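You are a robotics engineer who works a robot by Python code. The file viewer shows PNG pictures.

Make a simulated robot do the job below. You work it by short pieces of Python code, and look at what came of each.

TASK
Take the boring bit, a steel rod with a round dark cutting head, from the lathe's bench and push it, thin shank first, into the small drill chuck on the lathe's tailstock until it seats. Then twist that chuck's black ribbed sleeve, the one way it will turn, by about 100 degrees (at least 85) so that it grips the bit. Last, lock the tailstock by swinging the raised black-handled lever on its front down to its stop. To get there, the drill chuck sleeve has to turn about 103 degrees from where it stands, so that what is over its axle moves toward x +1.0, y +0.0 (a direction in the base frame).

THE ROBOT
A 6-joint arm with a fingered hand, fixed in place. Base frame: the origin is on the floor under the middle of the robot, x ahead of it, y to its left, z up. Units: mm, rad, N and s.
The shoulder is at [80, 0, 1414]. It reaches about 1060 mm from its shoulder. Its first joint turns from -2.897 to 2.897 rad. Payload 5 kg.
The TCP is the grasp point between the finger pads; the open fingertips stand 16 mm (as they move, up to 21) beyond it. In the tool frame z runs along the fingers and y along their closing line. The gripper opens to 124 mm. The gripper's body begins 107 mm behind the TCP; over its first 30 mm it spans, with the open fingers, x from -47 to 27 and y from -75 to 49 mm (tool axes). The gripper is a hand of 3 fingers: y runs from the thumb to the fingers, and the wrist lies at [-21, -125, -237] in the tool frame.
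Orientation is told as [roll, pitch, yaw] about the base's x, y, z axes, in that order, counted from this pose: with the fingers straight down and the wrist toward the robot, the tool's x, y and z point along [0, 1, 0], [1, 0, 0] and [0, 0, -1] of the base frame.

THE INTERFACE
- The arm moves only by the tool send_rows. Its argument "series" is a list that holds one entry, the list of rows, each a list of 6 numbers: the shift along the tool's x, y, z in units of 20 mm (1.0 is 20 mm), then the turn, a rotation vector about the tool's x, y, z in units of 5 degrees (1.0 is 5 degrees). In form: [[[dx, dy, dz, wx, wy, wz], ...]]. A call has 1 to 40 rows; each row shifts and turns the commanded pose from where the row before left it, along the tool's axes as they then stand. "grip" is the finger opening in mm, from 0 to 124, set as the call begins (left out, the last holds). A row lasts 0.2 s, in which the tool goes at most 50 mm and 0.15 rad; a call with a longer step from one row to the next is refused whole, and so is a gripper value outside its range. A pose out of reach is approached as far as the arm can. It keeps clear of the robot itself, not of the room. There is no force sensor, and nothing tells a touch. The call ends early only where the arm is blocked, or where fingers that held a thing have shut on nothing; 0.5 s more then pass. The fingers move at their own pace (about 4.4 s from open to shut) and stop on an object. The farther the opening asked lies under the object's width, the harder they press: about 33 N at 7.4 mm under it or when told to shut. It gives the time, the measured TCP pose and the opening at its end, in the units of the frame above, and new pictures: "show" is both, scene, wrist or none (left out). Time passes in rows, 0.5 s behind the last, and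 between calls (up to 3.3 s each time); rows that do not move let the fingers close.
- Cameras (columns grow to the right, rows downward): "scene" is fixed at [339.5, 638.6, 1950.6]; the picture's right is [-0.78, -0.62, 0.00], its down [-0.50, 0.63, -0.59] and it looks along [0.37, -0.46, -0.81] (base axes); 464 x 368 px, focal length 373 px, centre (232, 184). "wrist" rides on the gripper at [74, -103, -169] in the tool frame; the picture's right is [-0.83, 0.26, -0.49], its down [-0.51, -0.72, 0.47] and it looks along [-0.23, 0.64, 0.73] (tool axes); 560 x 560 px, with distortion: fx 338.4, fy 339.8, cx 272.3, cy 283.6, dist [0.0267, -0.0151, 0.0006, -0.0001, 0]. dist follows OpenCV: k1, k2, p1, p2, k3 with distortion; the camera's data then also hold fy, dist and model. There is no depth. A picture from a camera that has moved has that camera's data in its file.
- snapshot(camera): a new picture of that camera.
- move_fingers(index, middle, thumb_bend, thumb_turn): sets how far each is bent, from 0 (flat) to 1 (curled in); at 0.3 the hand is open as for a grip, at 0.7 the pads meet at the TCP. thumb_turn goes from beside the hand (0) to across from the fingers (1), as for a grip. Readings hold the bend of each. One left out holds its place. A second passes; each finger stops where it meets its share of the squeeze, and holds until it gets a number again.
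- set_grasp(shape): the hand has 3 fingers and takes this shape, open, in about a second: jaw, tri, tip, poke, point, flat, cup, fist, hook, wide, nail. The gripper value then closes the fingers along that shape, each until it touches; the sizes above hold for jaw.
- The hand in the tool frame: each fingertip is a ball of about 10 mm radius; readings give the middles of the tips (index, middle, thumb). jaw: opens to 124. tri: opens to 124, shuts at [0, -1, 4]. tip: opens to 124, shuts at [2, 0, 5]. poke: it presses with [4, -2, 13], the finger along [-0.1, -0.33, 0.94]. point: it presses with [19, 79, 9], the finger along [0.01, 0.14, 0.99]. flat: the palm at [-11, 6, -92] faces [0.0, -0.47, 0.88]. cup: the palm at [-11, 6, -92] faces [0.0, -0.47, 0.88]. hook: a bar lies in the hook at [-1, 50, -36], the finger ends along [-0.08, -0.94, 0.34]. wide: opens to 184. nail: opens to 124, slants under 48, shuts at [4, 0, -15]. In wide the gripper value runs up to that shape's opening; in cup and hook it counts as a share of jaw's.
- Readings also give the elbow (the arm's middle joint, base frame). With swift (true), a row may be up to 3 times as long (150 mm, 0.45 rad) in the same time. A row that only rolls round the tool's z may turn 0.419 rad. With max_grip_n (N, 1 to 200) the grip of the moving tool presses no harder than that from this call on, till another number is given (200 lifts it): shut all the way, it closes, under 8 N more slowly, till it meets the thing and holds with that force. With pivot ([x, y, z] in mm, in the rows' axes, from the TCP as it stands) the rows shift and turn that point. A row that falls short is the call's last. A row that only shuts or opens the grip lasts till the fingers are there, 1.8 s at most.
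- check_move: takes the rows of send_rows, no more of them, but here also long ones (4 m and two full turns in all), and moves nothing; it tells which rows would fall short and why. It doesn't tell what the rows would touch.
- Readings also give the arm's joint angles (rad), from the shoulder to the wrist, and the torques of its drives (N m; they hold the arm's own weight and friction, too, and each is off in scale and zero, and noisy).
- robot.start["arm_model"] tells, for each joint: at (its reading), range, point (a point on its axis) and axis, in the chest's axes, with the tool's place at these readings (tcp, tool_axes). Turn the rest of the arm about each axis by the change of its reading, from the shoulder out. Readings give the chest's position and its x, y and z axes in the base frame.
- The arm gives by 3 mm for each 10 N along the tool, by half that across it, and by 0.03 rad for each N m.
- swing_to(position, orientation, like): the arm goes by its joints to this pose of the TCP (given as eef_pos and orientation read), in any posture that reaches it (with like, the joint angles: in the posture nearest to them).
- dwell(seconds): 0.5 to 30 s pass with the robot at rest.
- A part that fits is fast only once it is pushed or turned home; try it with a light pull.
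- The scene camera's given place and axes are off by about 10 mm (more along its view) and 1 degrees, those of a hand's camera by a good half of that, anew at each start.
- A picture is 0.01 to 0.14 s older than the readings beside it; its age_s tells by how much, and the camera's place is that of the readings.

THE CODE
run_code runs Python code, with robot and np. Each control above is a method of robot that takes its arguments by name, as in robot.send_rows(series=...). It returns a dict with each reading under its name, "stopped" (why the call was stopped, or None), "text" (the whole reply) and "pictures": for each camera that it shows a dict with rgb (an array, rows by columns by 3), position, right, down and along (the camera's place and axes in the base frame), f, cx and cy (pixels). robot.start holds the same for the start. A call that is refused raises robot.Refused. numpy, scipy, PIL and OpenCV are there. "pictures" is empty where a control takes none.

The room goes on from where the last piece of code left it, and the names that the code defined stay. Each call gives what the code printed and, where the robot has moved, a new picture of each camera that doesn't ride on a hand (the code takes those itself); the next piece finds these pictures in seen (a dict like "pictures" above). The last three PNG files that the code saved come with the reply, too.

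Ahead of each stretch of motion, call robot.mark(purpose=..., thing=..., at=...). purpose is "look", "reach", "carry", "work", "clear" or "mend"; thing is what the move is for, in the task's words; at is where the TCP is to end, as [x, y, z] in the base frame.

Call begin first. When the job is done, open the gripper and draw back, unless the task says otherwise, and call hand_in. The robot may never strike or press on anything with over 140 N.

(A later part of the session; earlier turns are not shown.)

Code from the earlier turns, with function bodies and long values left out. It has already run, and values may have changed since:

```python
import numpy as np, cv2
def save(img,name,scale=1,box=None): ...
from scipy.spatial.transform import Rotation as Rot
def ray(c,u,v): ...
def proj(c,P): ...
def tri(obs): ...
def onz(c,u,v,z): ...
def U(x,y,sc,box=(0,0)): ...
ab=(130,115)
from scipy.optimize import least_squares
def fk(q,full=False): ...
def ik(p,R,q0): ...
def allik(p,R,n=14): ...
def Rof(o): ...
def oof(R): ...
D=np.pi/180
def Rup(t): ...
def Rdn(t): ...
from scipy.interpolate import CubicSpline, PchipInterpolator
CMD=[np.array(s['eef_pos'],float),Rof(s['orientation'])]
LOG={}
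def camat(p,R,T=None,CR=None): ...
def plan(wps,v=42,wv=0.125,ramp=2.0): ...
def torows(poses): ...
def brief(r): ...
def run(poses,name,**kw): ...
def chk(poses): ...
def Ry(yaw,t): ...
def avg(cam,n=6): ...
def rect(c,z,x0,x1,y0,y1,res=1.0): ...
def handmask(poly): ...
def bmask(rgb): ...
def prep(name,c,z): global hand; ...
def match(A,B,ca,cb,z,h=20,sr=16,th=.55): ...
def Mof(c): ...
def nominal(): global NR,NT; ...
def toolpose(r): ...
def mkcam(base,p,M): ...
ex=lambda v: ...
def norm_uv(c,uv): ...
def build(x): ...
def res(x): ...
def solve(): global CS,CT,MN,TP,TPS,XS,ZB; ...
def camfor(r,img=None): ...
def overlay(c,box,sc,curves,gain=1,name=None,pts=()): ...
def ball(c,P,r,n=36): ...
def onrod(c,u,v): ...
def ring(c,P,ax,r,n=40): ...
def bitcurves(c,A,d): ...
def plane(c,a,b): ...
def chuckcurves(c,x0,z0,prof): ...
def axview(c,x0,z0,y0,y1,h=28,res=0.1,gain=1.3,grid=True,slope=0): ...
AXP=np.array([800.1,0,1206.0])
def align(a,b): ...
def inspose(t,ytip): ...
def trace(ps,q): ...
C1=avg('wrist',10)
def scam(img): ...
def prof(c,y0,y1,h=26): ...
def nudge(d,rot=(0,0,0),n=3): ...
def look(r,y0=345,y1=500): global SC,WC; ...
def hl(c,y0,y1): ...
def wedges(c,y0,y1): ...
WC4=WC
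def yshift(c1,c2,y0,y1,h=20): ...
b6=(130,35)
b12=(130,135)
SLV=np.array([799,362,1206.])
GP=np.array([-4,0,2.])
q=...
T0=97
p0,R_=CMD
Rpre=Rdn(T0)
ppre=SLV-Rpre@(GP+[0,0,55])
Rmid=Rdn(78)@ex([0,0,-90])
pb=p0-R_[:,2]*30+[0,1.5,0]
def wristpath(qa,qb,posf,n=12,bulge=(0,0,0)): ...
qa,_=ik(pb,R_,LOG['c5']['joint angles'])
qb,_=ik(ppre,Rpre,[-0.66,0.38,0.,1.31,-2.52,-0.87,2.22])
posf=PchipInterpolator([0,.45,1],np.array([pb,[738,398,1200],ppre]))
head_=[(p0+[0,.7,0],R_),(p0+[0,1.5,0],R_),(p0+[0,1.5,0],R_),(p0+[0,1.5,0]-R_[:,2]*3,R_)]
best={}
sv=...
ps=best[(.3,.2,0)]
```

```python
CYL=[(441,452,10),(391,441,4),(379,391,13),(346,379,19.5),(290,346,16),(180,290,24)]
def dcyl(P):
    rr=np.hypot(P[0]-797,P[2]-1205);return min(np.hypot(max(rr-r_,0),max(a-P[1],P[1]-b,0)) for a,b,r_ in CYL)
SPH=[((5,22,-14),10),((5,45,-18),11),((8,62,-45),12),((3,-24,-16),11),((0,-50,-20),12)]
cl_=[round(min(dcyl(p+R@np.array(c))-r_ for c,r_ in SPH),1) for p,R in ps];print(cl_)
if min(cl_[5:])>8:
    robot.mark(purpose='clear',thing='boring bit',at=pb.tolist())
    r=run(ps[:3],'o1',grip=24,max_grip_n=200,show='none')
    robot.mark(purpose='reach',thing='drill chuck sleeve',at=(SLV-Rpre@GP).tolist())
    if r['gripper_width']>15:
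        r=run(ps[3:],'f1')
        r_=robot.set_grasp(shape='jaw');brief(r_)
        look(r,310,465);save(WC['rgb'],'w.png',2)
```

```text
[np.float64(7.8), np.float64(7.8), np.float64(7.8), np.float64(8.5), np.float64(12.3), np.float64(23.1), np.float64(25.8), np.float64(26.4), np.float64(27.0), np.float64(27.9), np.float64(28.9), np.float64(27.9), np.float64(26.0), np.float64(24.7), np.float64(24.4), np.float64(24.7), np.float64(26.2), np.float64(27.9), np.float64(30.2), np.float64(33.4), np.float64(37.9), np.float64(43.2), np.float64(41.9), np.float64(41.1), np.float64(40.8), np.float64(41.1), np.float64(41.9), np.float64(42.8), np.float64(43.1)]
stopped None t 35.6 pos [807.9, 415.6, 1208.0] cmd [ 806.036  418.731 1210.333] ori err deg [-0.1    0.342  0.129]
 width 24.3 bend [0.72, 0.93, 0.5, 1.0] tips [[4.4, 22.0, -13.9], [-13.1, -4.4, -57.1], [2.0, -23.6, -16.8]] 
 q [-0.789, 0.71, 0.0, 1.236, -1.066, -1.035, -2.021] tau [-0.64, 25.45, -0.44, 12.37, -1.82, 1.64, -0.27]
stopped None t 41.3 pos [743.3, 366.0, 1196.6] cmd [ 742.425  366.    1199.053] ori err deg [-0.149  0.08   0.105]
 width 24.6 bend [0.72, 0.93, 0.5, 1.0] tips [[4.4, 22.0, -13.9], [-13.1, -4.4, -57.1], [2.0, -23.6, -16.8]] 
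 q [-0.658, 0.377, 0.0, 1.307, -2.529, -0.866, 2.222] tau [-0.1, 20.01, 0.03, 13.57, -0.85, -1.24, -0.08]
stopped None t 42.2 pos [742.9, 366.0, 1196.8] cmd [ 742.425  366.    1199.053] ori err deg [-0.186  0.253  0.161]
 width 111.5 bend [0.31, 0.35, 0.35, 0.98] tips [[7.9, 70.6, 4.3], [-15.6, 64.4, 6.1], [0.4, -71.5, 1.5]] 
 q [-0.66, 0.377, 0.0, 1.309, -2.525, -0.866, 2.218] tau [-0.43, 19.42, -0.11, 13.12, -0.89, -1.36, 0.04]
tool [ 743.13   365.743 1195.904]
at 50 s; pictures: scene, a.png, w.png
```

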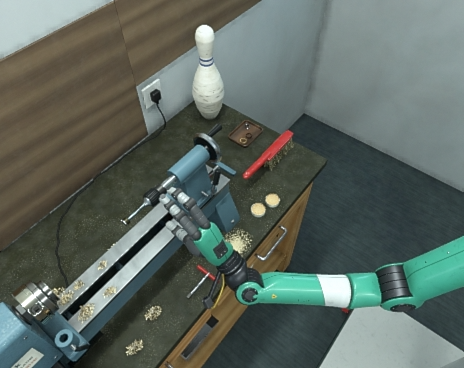

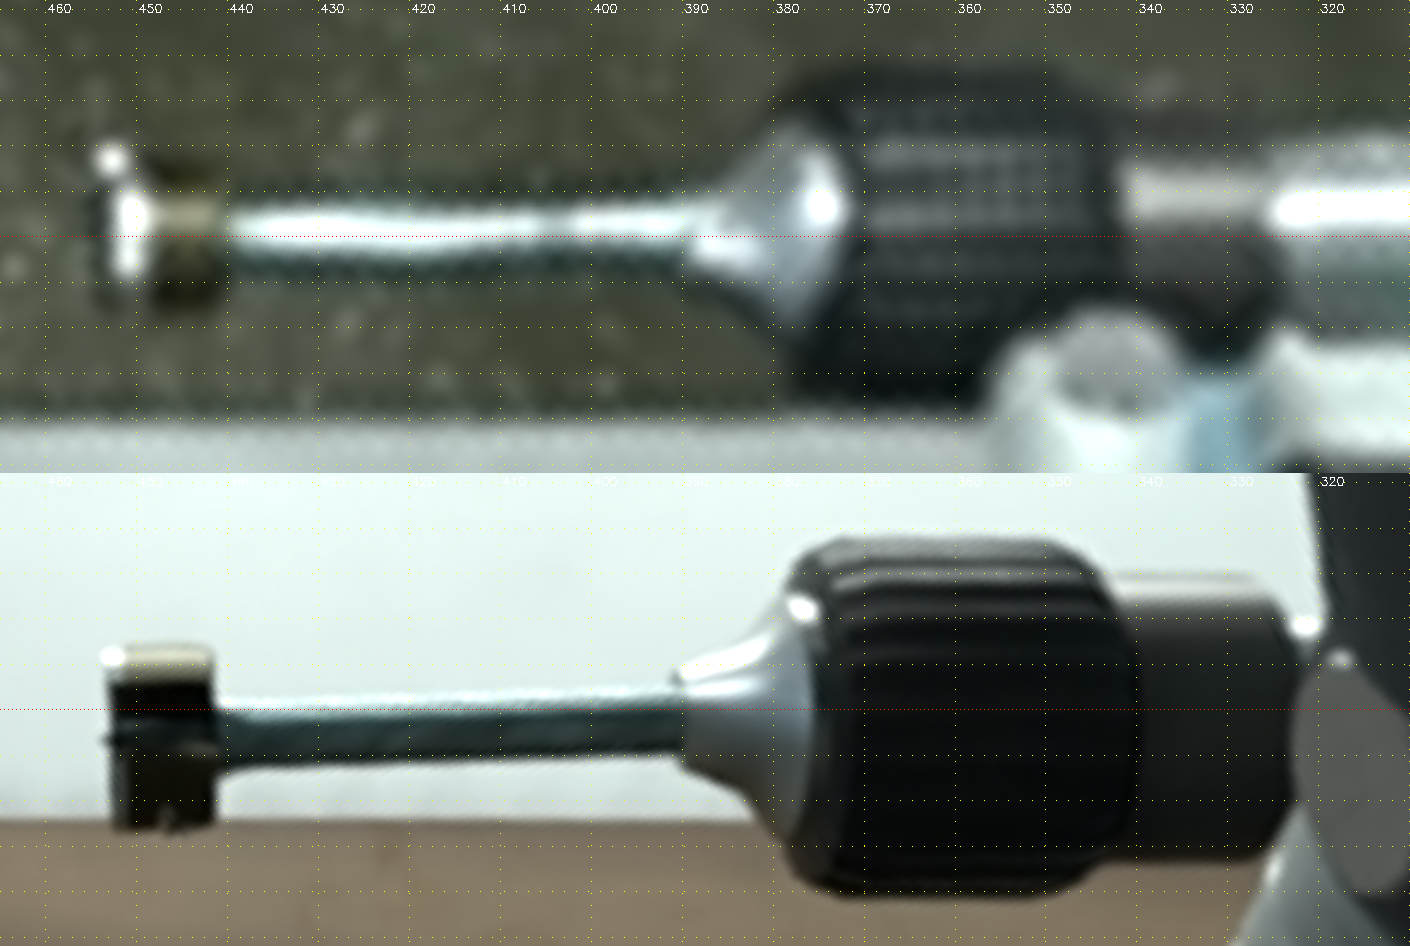

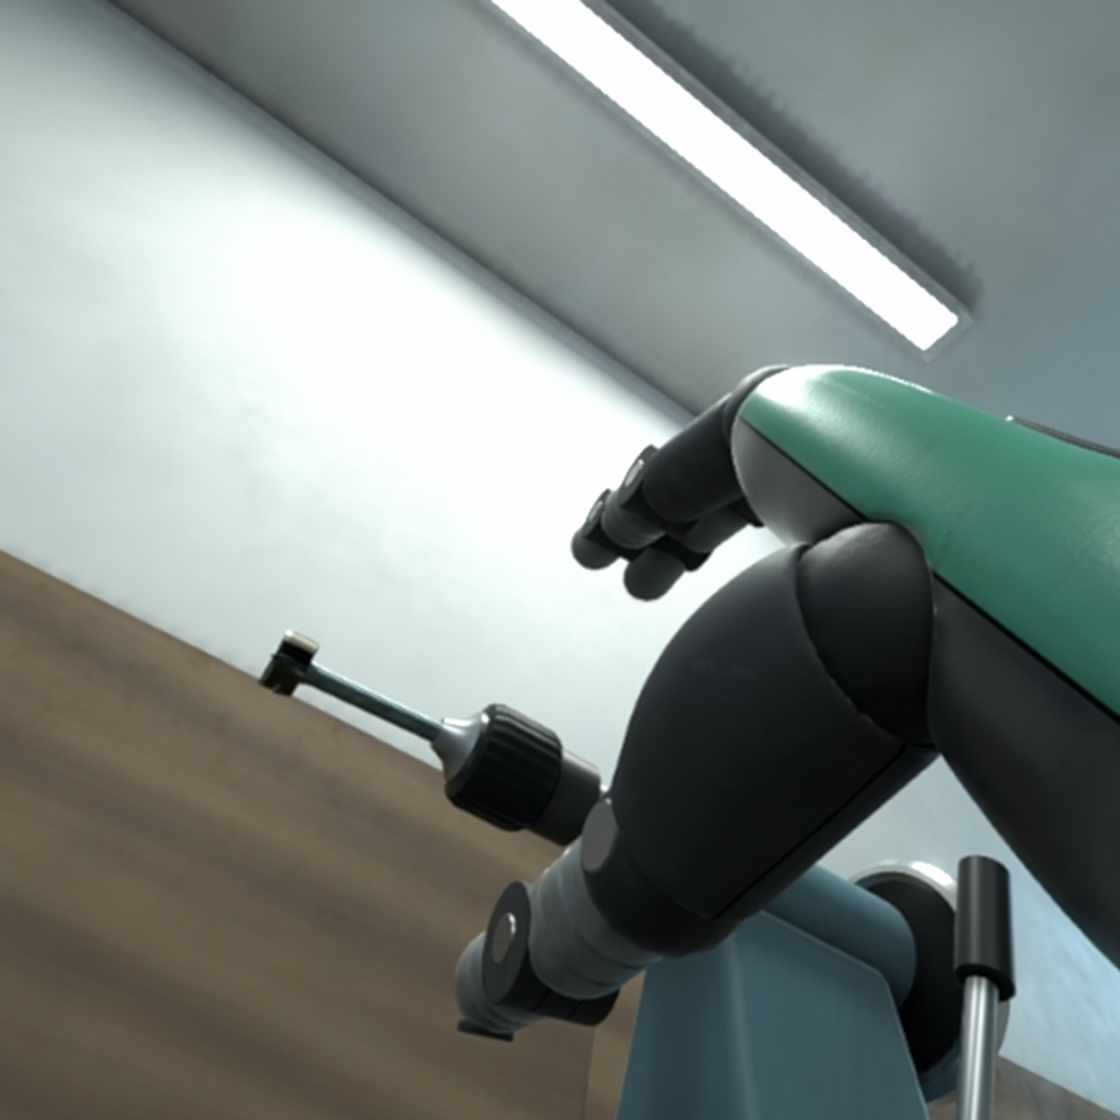

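```python
WF1=WC;SF1=SC
SLC=np.array([797,362,1206.5]);GP=np.array([-3.5,-.5,1.])
pg=SLC-Rpre@GP
robot.mark(purpose='reach',thing='drill chuck sleeve',at=pg.tolist())
ps=plan([(pg,Rpre)],v=8,ramp=1);print(len(ps))
r=run(ps,'s0',grip=58)
look(r,310,465);save(WC['rgb'],'w.png',2)
p,R=toolpose(r);F=[p+R@np.array(f) for f in r['fingertips']]
overlay(SC,(115,165,195,245),12,[ball(CS['S'],f,9.5) for f in F],1.1,'b.png')
```

```text
8
stopped None t 52.5 pos [796.3, 363.2, 1205.8] cmd [ 795.947  365.5   1206.874] ori err deg [-0.179  0.253  0.104]
 width 57.5 bend [0.52, 0.51, 0.52, 1.0] tips [[8.1, 39.5, 4.4], [-16.4, 38.3, 4.8], [0.4, -39.0, 4.4]] 
 q [-0.604, 0.496, 0.0, 1.145, -2.581, -0.874, 2.311] tau [-0.39, 21.9, -0.1, 13.5, -0.76, -1.34, 0.01]
tool [ 796.011  364.15  1205.276]
at 52 s; pictures: scene, a.png, w.png, b.png
```

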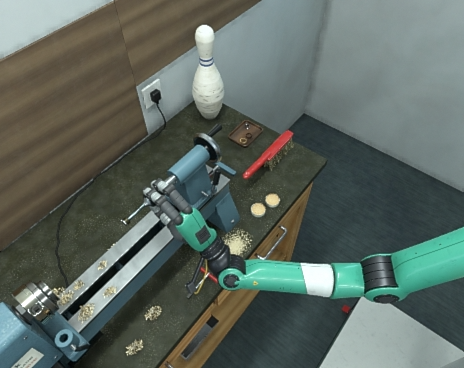

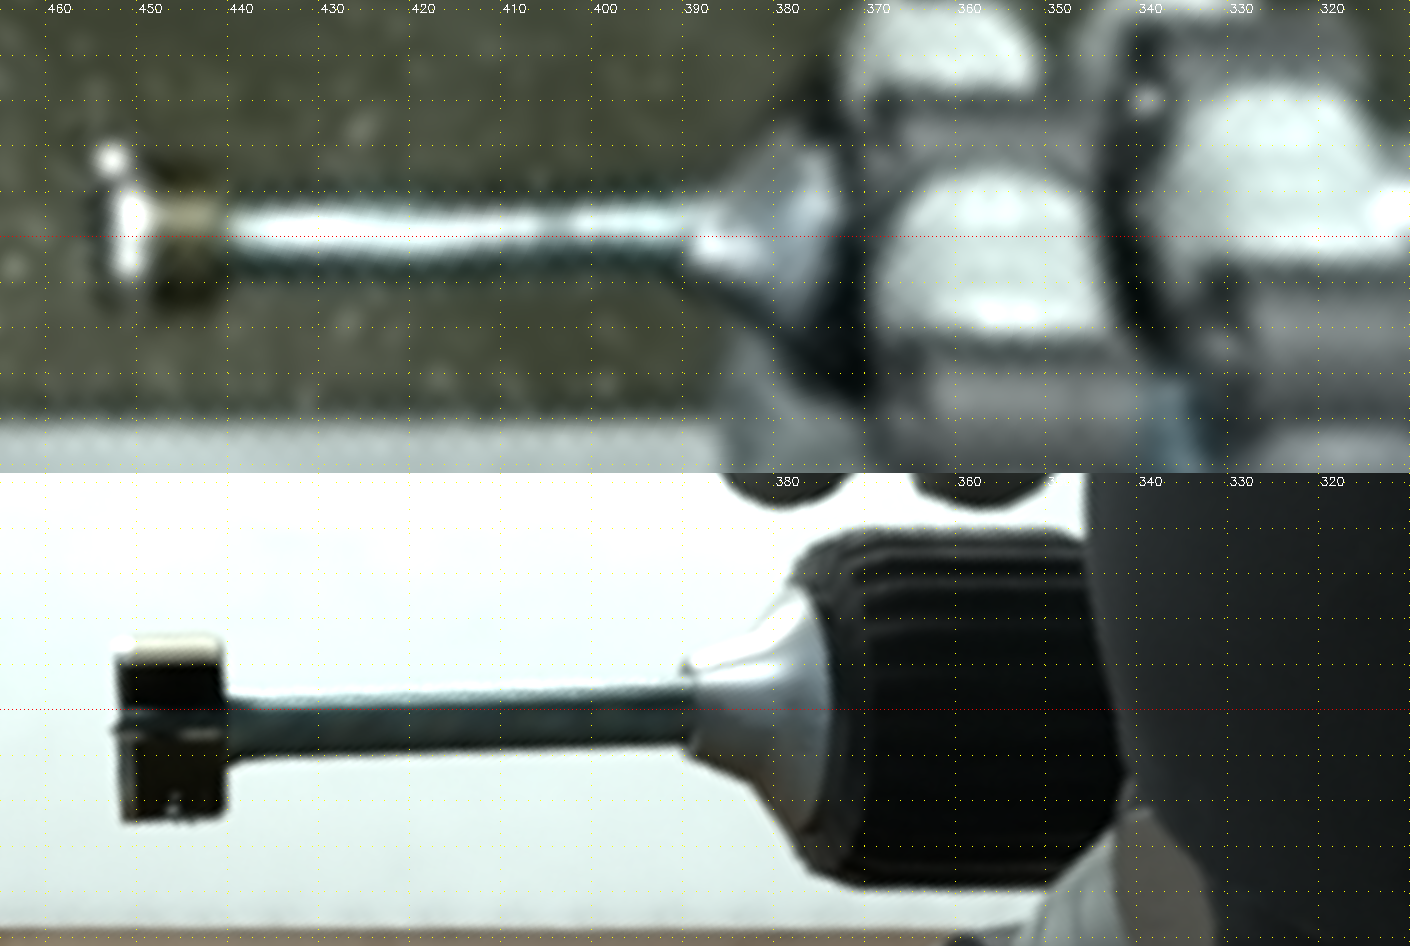

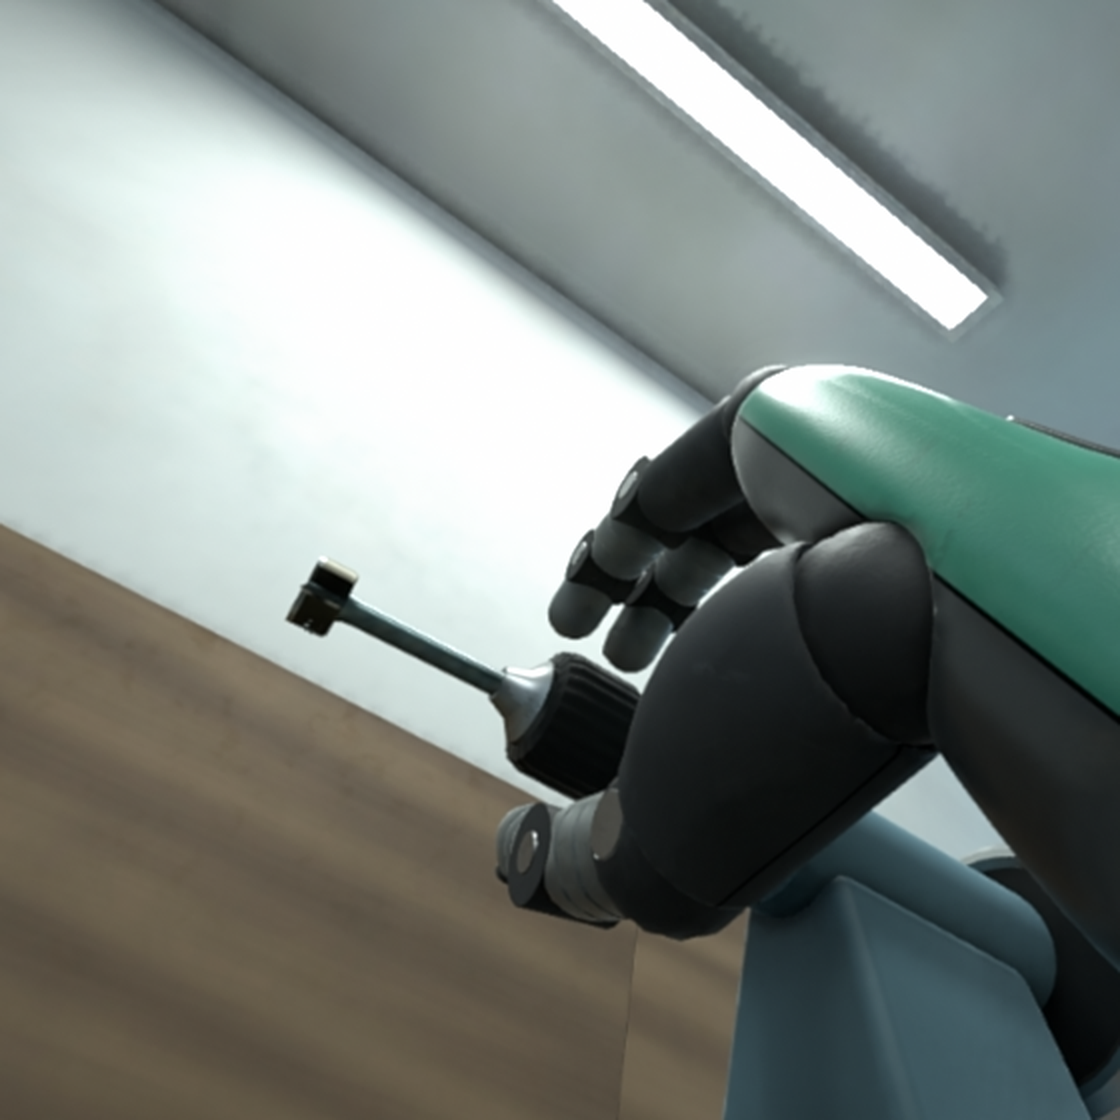

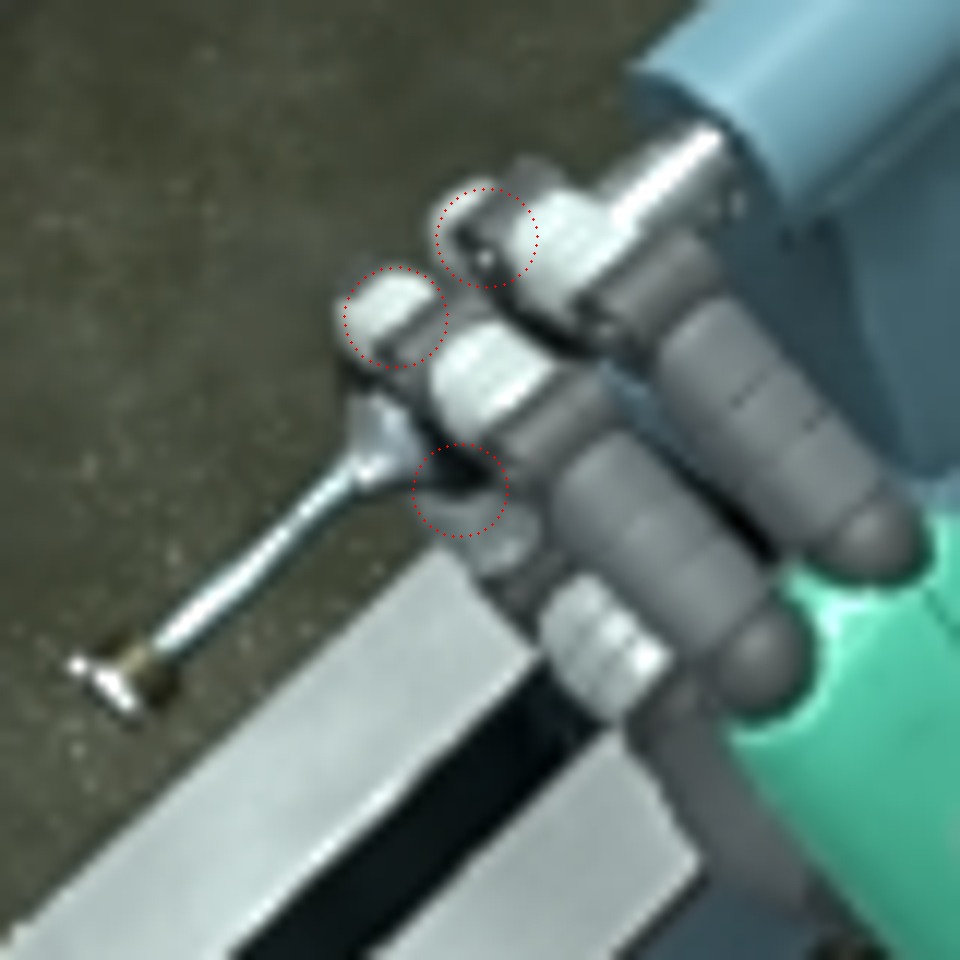

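```python
WS0=WC
p0=CMD[0]
robot.mark(purpose='work',thing='drill chuck sleeve',at=[799.5,366,1209])
ps=[(p0+[1.2,.4,.1],Rpre),(p0+[2.2,.8,.2],Rpre)]+[(p0+[2.2,.8,.2],Rpre)]*3
r=run(ps,'s1',grip=0,max_grip_n=200)
look(r,310,465);WS1=WC
save(np.clip(255*(WC['rgb']/255)**.6,0,255),'w.png',5,(135,260,365,460))
```

```text
stopped None t 54.0 pos [798.8, 363.9, 1205.5] cmd [ 798.147  366.3   1207.074] ori err deg [-0.18   0.253  0.218]
 width 33.3 bend [0.6, 0.6, 0.58, 1.0] tips [[7.6, 25.3, 5.4], [-16.0, 25.7, 4.9], [0.5, -29.6, 3.2]] 
 q [-0.602, 0.503, 0.0, 1.136, -2.583, -0.873, 2.316] tau [-1.09, 22.29, -0.59, 12.37, -1.01, -1.69, 0.02]
tool [ 798.232  364.116 1205.57 ]
at 54 s; pictures: scene, a.png, w.png
```

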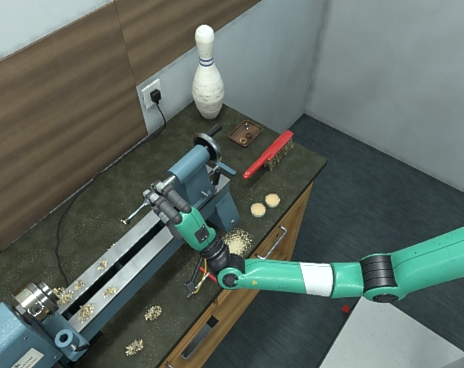

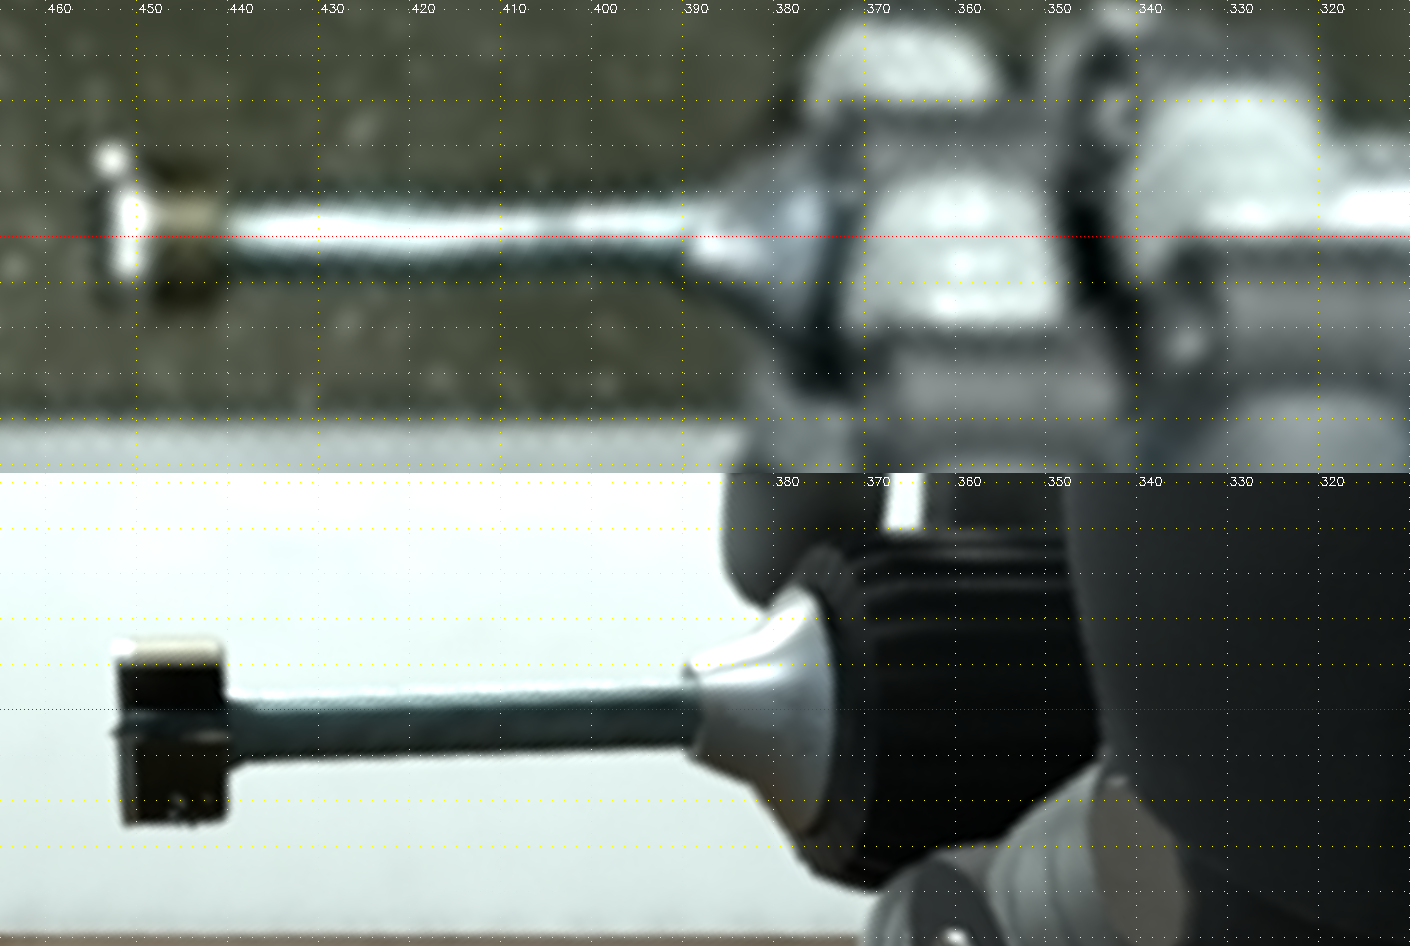

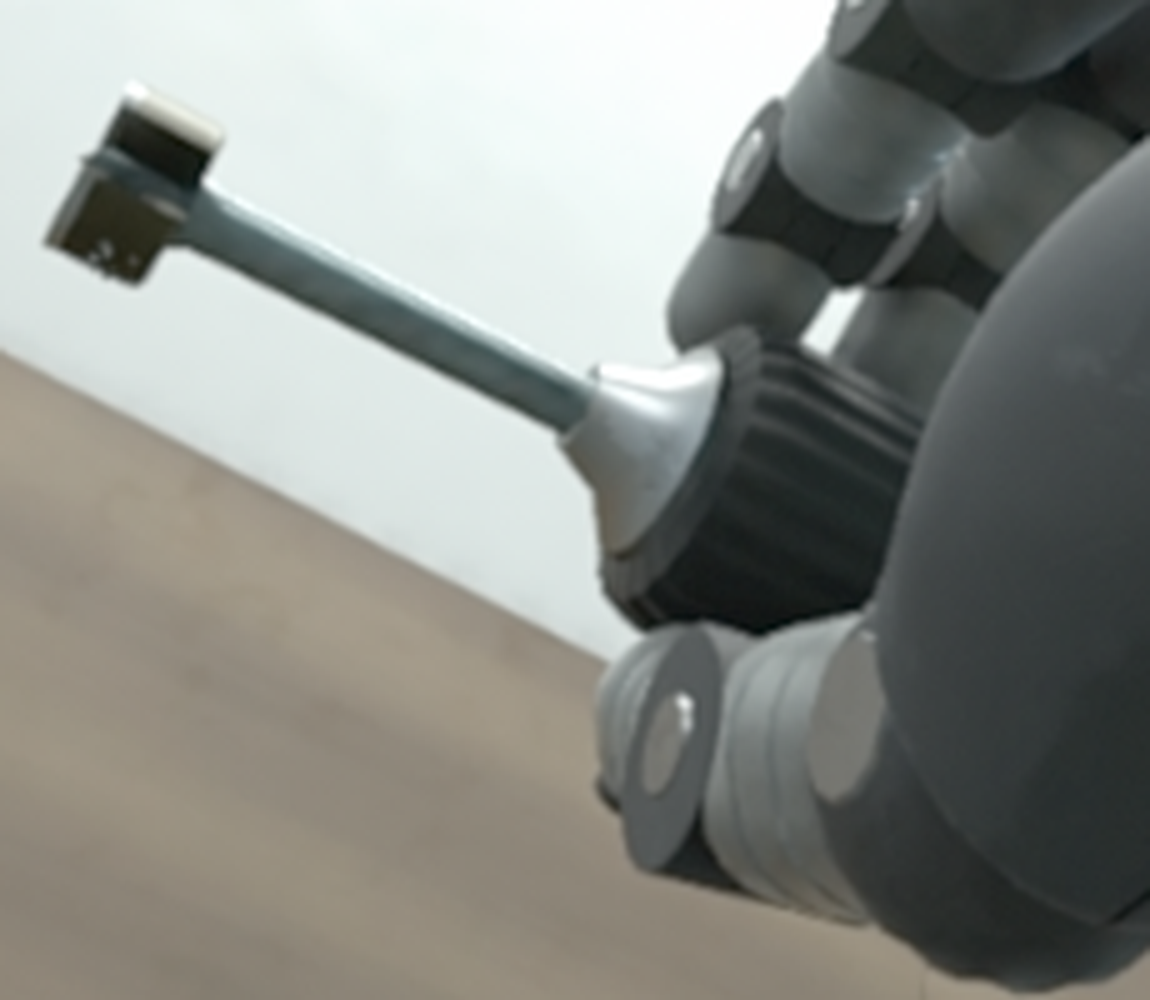

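```python
GP=np.array([0,-1.3,1.8]);PIV=CMD[0]+CMD[1]@GP;print(PIV)
def twist(a,b,n): return [(PIV-Rdn(T0-x)@GP,Rdn(T0-x)) for x in np.linspace(a,b,n+1)[1:]]
ps=twist(0,4,1)+twist(4,40,6)
robot.mark(purpose='work',thing='drill chuck sleeve',at=twist(0,105,1)[0][0].tolist())
r=run(ps,'t1');look(r,310,465);WT1=WC
def gam(x,g=.55): return np.clip(255*(np.clip(x,0,255)/255)**g,0,255)
save(np.hstack([gam(c['rgb'])[310:400,240:330] for c in (WS1,WT1)]),'w.png',8)
```

```text
[ 800.092  366.3   1206.003]
stopped None t 55.8 pos [801.9, 364.2, 1206.2] cmd [ 799.29   366.3   1208.074] ori err deg [-0.343 -0.067 -0.242]
 width 30.1 bend [0.62, 0.61, 0.58, 1.0] tips [[8.7, 23.6, 5.1], [-15.0, 24.1, 3.6], [0.0, -27.5, 3.2]] 
 q [-0.648, 0.506, 0.0, 1.623, -1.033, -0.78, 0.813] tau [-2.24, 22.55, 0.26, 13.78, -1.09, 2.73, 0.19]
tool [ 801.16   364.23  1206.567]
at 56 s; pictures: scene, a.png, w.png
```

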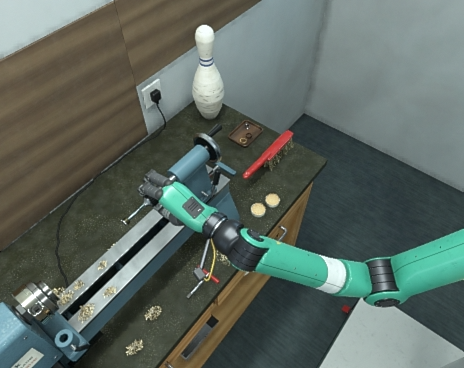

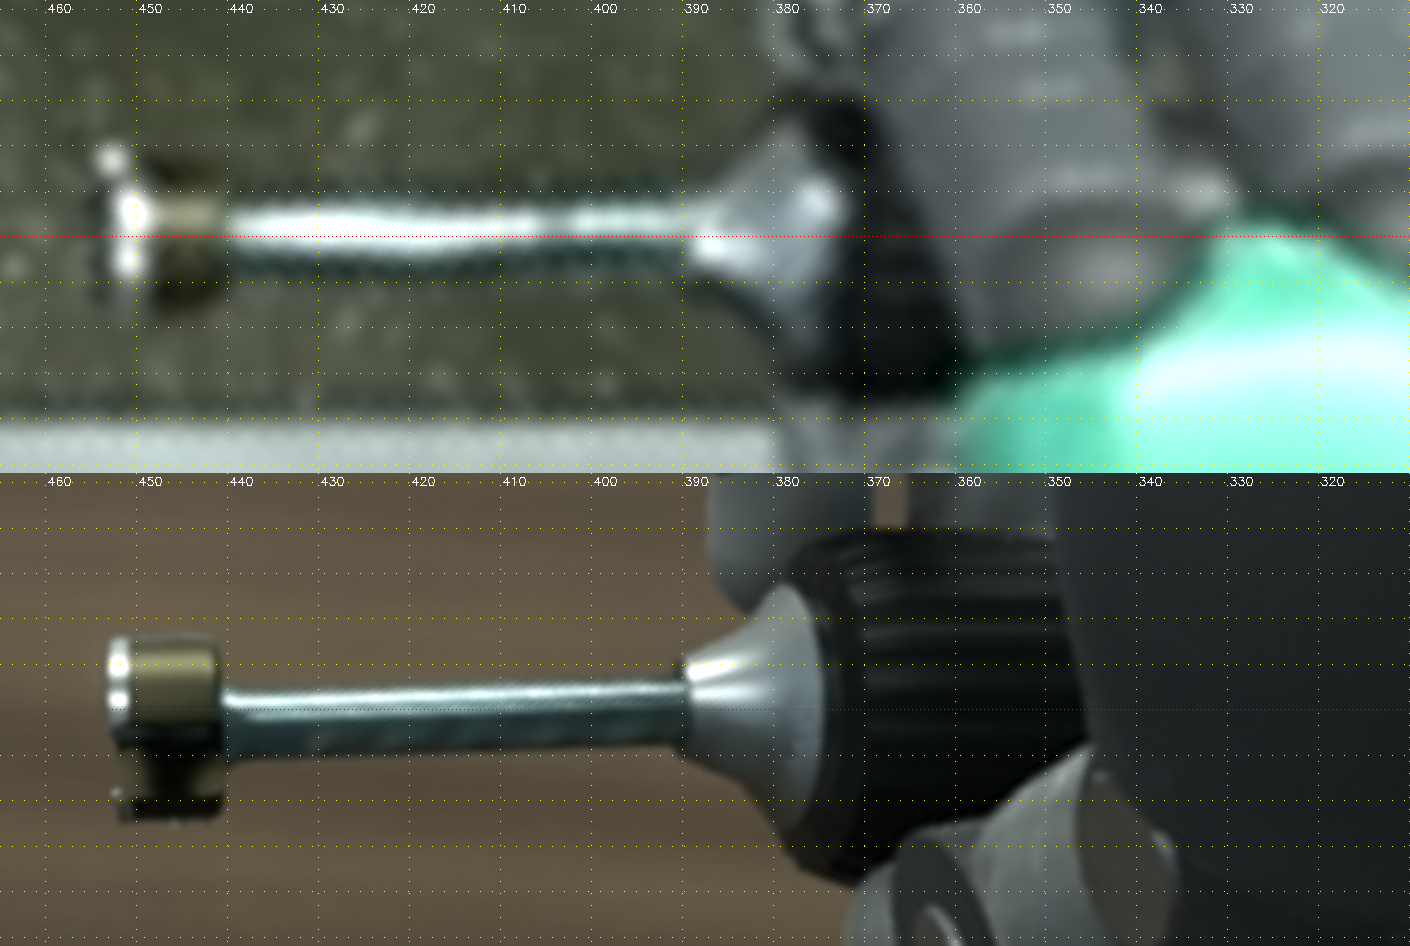

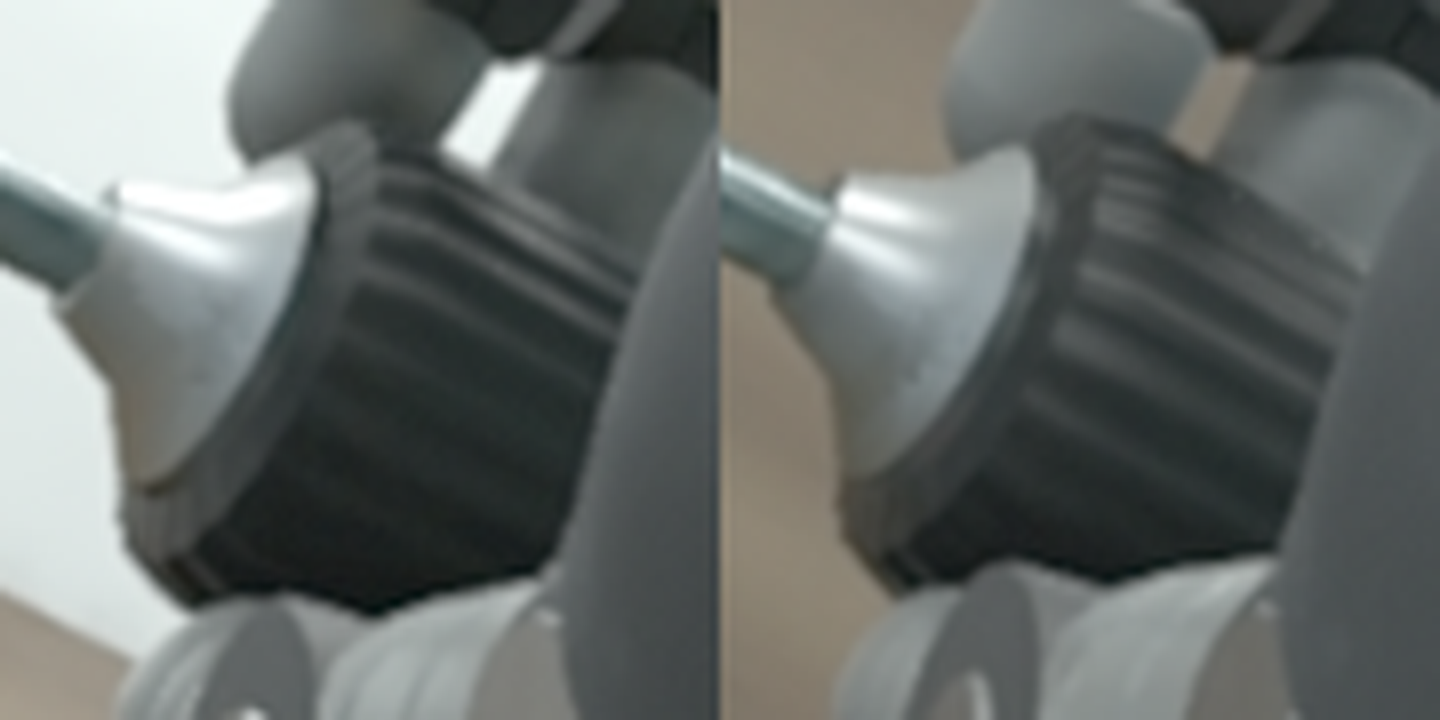

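```python
def cenoff(c,y0,y1,w=7):
    pr=prof(c,y0,y1);g=np.linalg.norm(np.gradient(np.log(pr+8),axis=0),axis=1)
    return g
def unwrap(c,off,y0,y1,rad=19.0):
    v=AXP-c['position'];v[1]=0;v/=np.linalg.norm(v);n=np.array([-v[2],0,v[0]]);C=AXP+off*n
    ph=np.arange(-200,100,.25);ys=np.arange(y0,y1,.25)
    P=C+ys[:,None,None]*np.array([0,1,0])+rad*np.stack([np.sin(ph*D),0*ph,np.cos(ph*D)],1)[None]
    uv=proj(c,P.reshape(-1,3)).reshape(len(ys),len(ph),2).astype(np.float32)
    im=cv2.remap(np.asarray(c['rgb'],np.float32),uv[...,0],uv[...,1],cv2.INTER_CUBIC)
    pc=np.degrees(np.arctan2(-v[0],-v[2]));im[:,abs(ph-pc)>75]=0
    return ph,im,pc
from scipy.ndimage import gaussian_filter1d as gf
from scipy.signal import find_peaks
def ribs(c,off,y0,y1):
    ph,im,pc=unwrap(c,off,y0,y1);g=np.log(np.clip(im.mean((0,2)),0,None)+3);h=g-gf(g,30);m=abs(ph-pc)<52
    pk=find_peaks(h*m,prominence=.04)[0]
    return im,round(pc,1),ph[pk]
rows=[]
for nm,c,off,y in [('c1',camfor(LOG['c1'],C1),-1.9,364),('c4',WC4,-1.9,364),('W2',CS['W2'],0,364),('f1',WF1,-.9,362),('s1',WS1,-.3,362),('t1',WT1,-.1,362)]:
    im,pc,pk=ribs(c,off,y,y+10);print(nm,pc,pk);rows.append(np.repeat(gam(im),3,0))
save(np.vstack(rows),'a.png')
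```

```text
c1 -87.2 [-135.25 -119.5  -103.25  -87.75  -72.5   -56.75  -44.75  -35.25]
c4 -86.9 [-134.   -118.25 -103.    -87.5   -72.5   -56.5   -44.5   -35.  ]
W2 -78.6 [-118.75 -102.5   -87.5   -73.    -56.5   -43.75  -37.25]
f1 -121.5 [-172.5  -148.   -131.75 -116.75 -100.75  -85.25  -69.5 ]
s1 -127.3 [-176.5  -146.25 -131.75 -115.25  -99.5   -83.75]
t1 -87.7 [-126.75 -107.25  -93.25  -77.75  -62.    -47.5 ]
at 56 s; pictures: a.png
```

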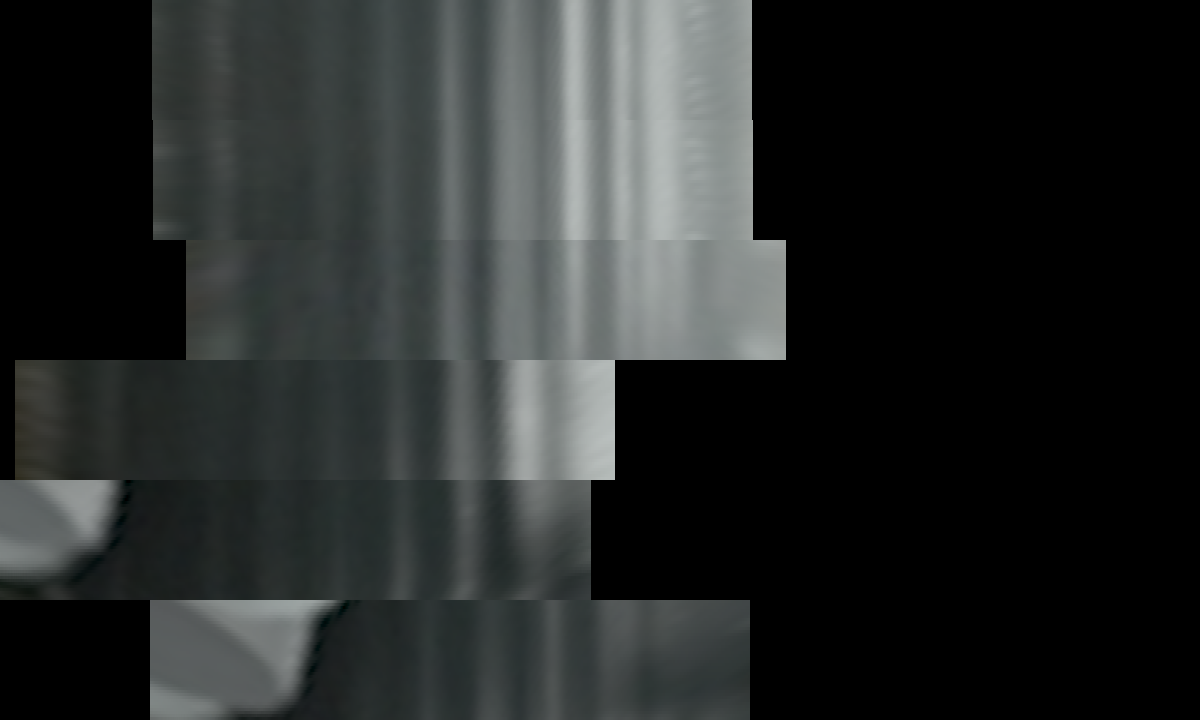

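```python
PIV=PIV+[-.7,-1,0]
ps=twist(40,90,7)
r=run(ps,'t2');look(r,310,465);WT2=WC
save(np.hstack([gam(c['rgb'])[310:400,240:330] for c in (WT1,WT2)]),'w.png',8)
```

```text
stopped None t 57.5 pos [802.1, 363.8, 1205.5] cmd [ 800.462  365.3   1207.948] ori err deg [-0.455  0.066  0.174]
 width 28.9 bend [0.61, 0.61, 0.59, 1.0] tips [[8.6, 24.2, 5.6], [-14.7, 23.7, 4.6], [0.0, -27.5, 3.2]] 
 q [-0.545, 0.965, 0.0, 1.339, -0.372, -1.609, 0.386] tau [-0.34, 28.59, -0.11, 12.42, -0.55, 1.94, 0.02]
tool [ 801.972  363.875 1205.592]
at 57 s; pictures: scene, a.png, w.png
```

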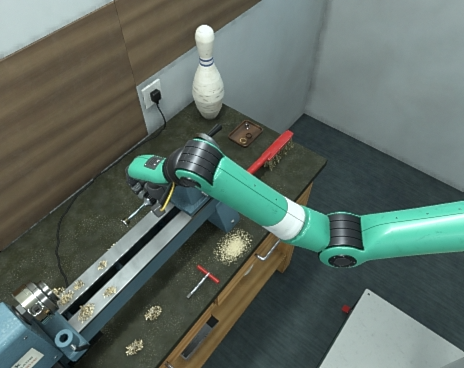

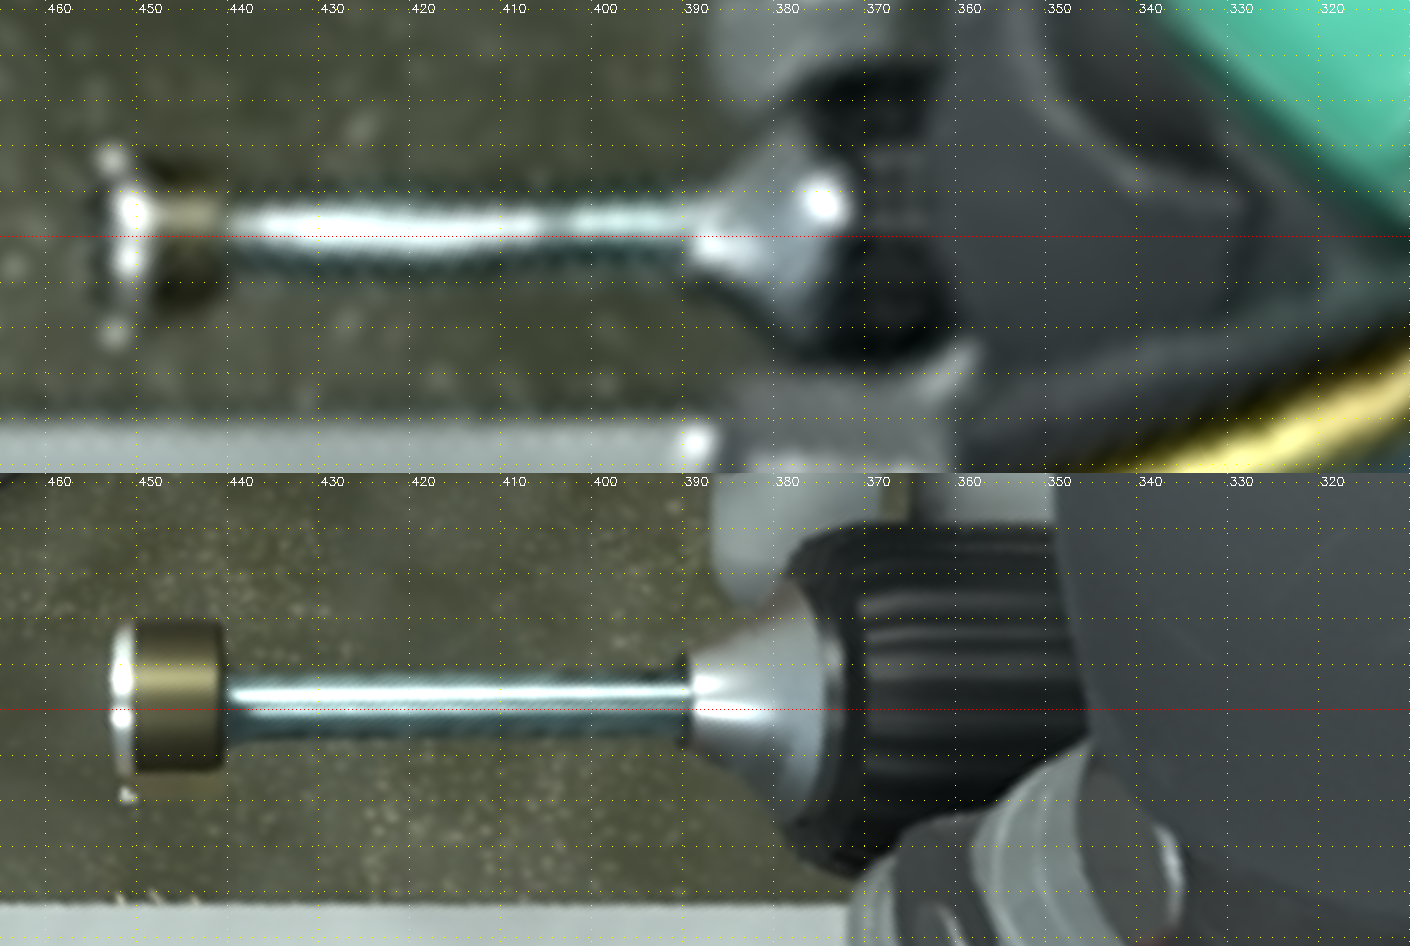

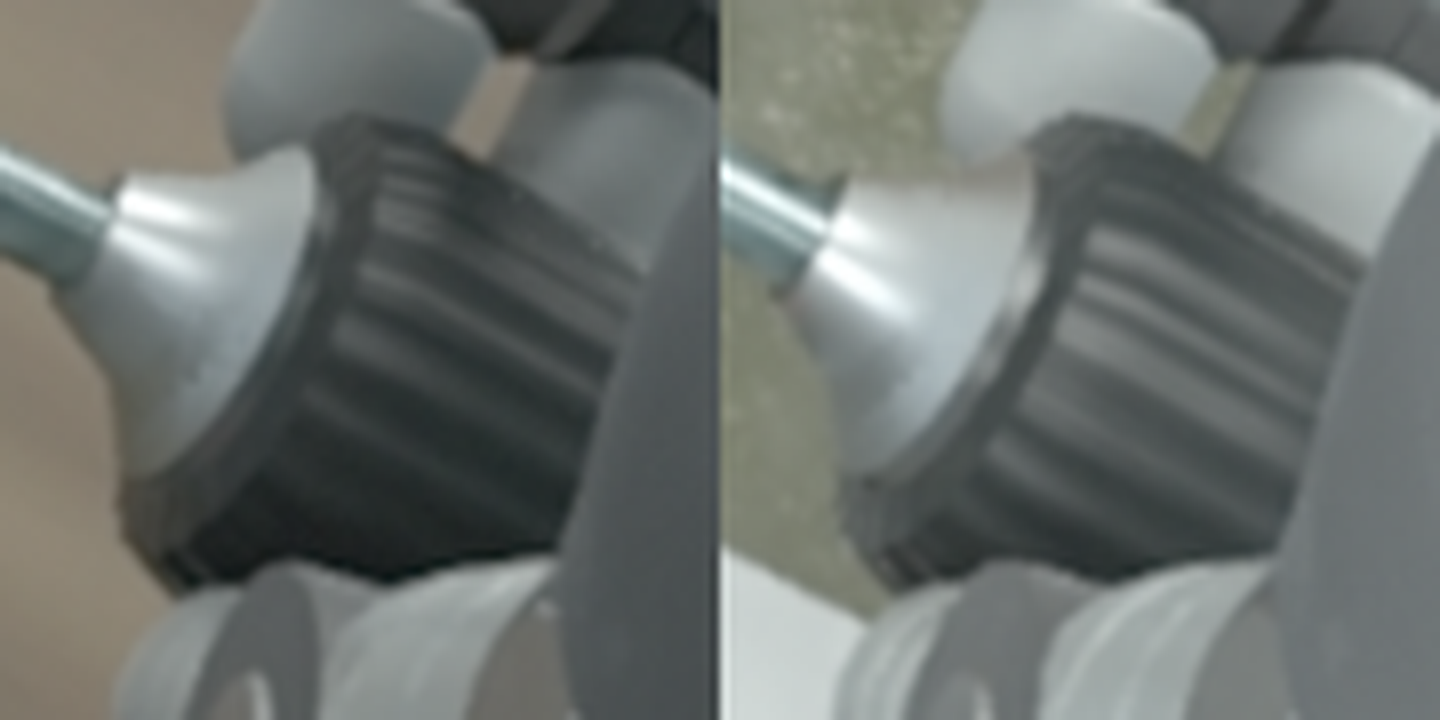

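```python
ps=twist(90,104,3)
r=run(ps,'t3');look(r,310,465);WT3=WC
save(np.hstack([gam(c['rgb'])[310:400,240:330] for c in (WT2,WT3)]),'w.png',8)
rows=[]
for nm,c,off,y in [('c4',WC4,-1.9,364),('t2',WT2,.8,362),('t3',WT3,.8,362)]:
    im,pc,pk=ribs(c,off,y,y+10);print(nm,pc,pk);rows.append(np.repeat(gam(im),3,0))
save(np.vstack(rows),'b.png')
print(Rot.from_matrix(toolpose(r)[1]@toolpose(LOG['s1'])[1].T).as_rotvec()/D)
```

```text
stopped None t 58.5 pos [800.7, 363.5, 1203.9] cmd [ 800.901  365.3   1207.632] ori err deg [-0.285 -0.64  -0.081]
 width 28.1 bend [0.62, 0.61, 0.58, 1.0] tips [[9.4, 22.5, 4.7], [-15.0, 24.1, 3.4], [-0.3, -28.0, 4.3]] 
 q [-0.503, 1.126, 0.0, 1.075, -0.255, -1.719, 0.403] tau [0.37, 31.86, 0.09, 13.76, -0.7, 1.62, 0.09]
tool [ 801.423  363.737 1204.799]
c4 -86.9 [-134.   -118.25 -103.    -87.5   -72.5   -56.5   -44.5   -35.  ]
t2 -37.6 [-76.75 -58.   -43.   -28.25 -16.    -4.25  11.25]
t3 -24.1 [-66.75 -51.5  -36.5  -23.   -18.25 -10.25   1.5   16.75  24.5 ]
[ -0.131 103.196  -0.608]
at 58 s; pictures: scene, a.png, w.png, b.png
```

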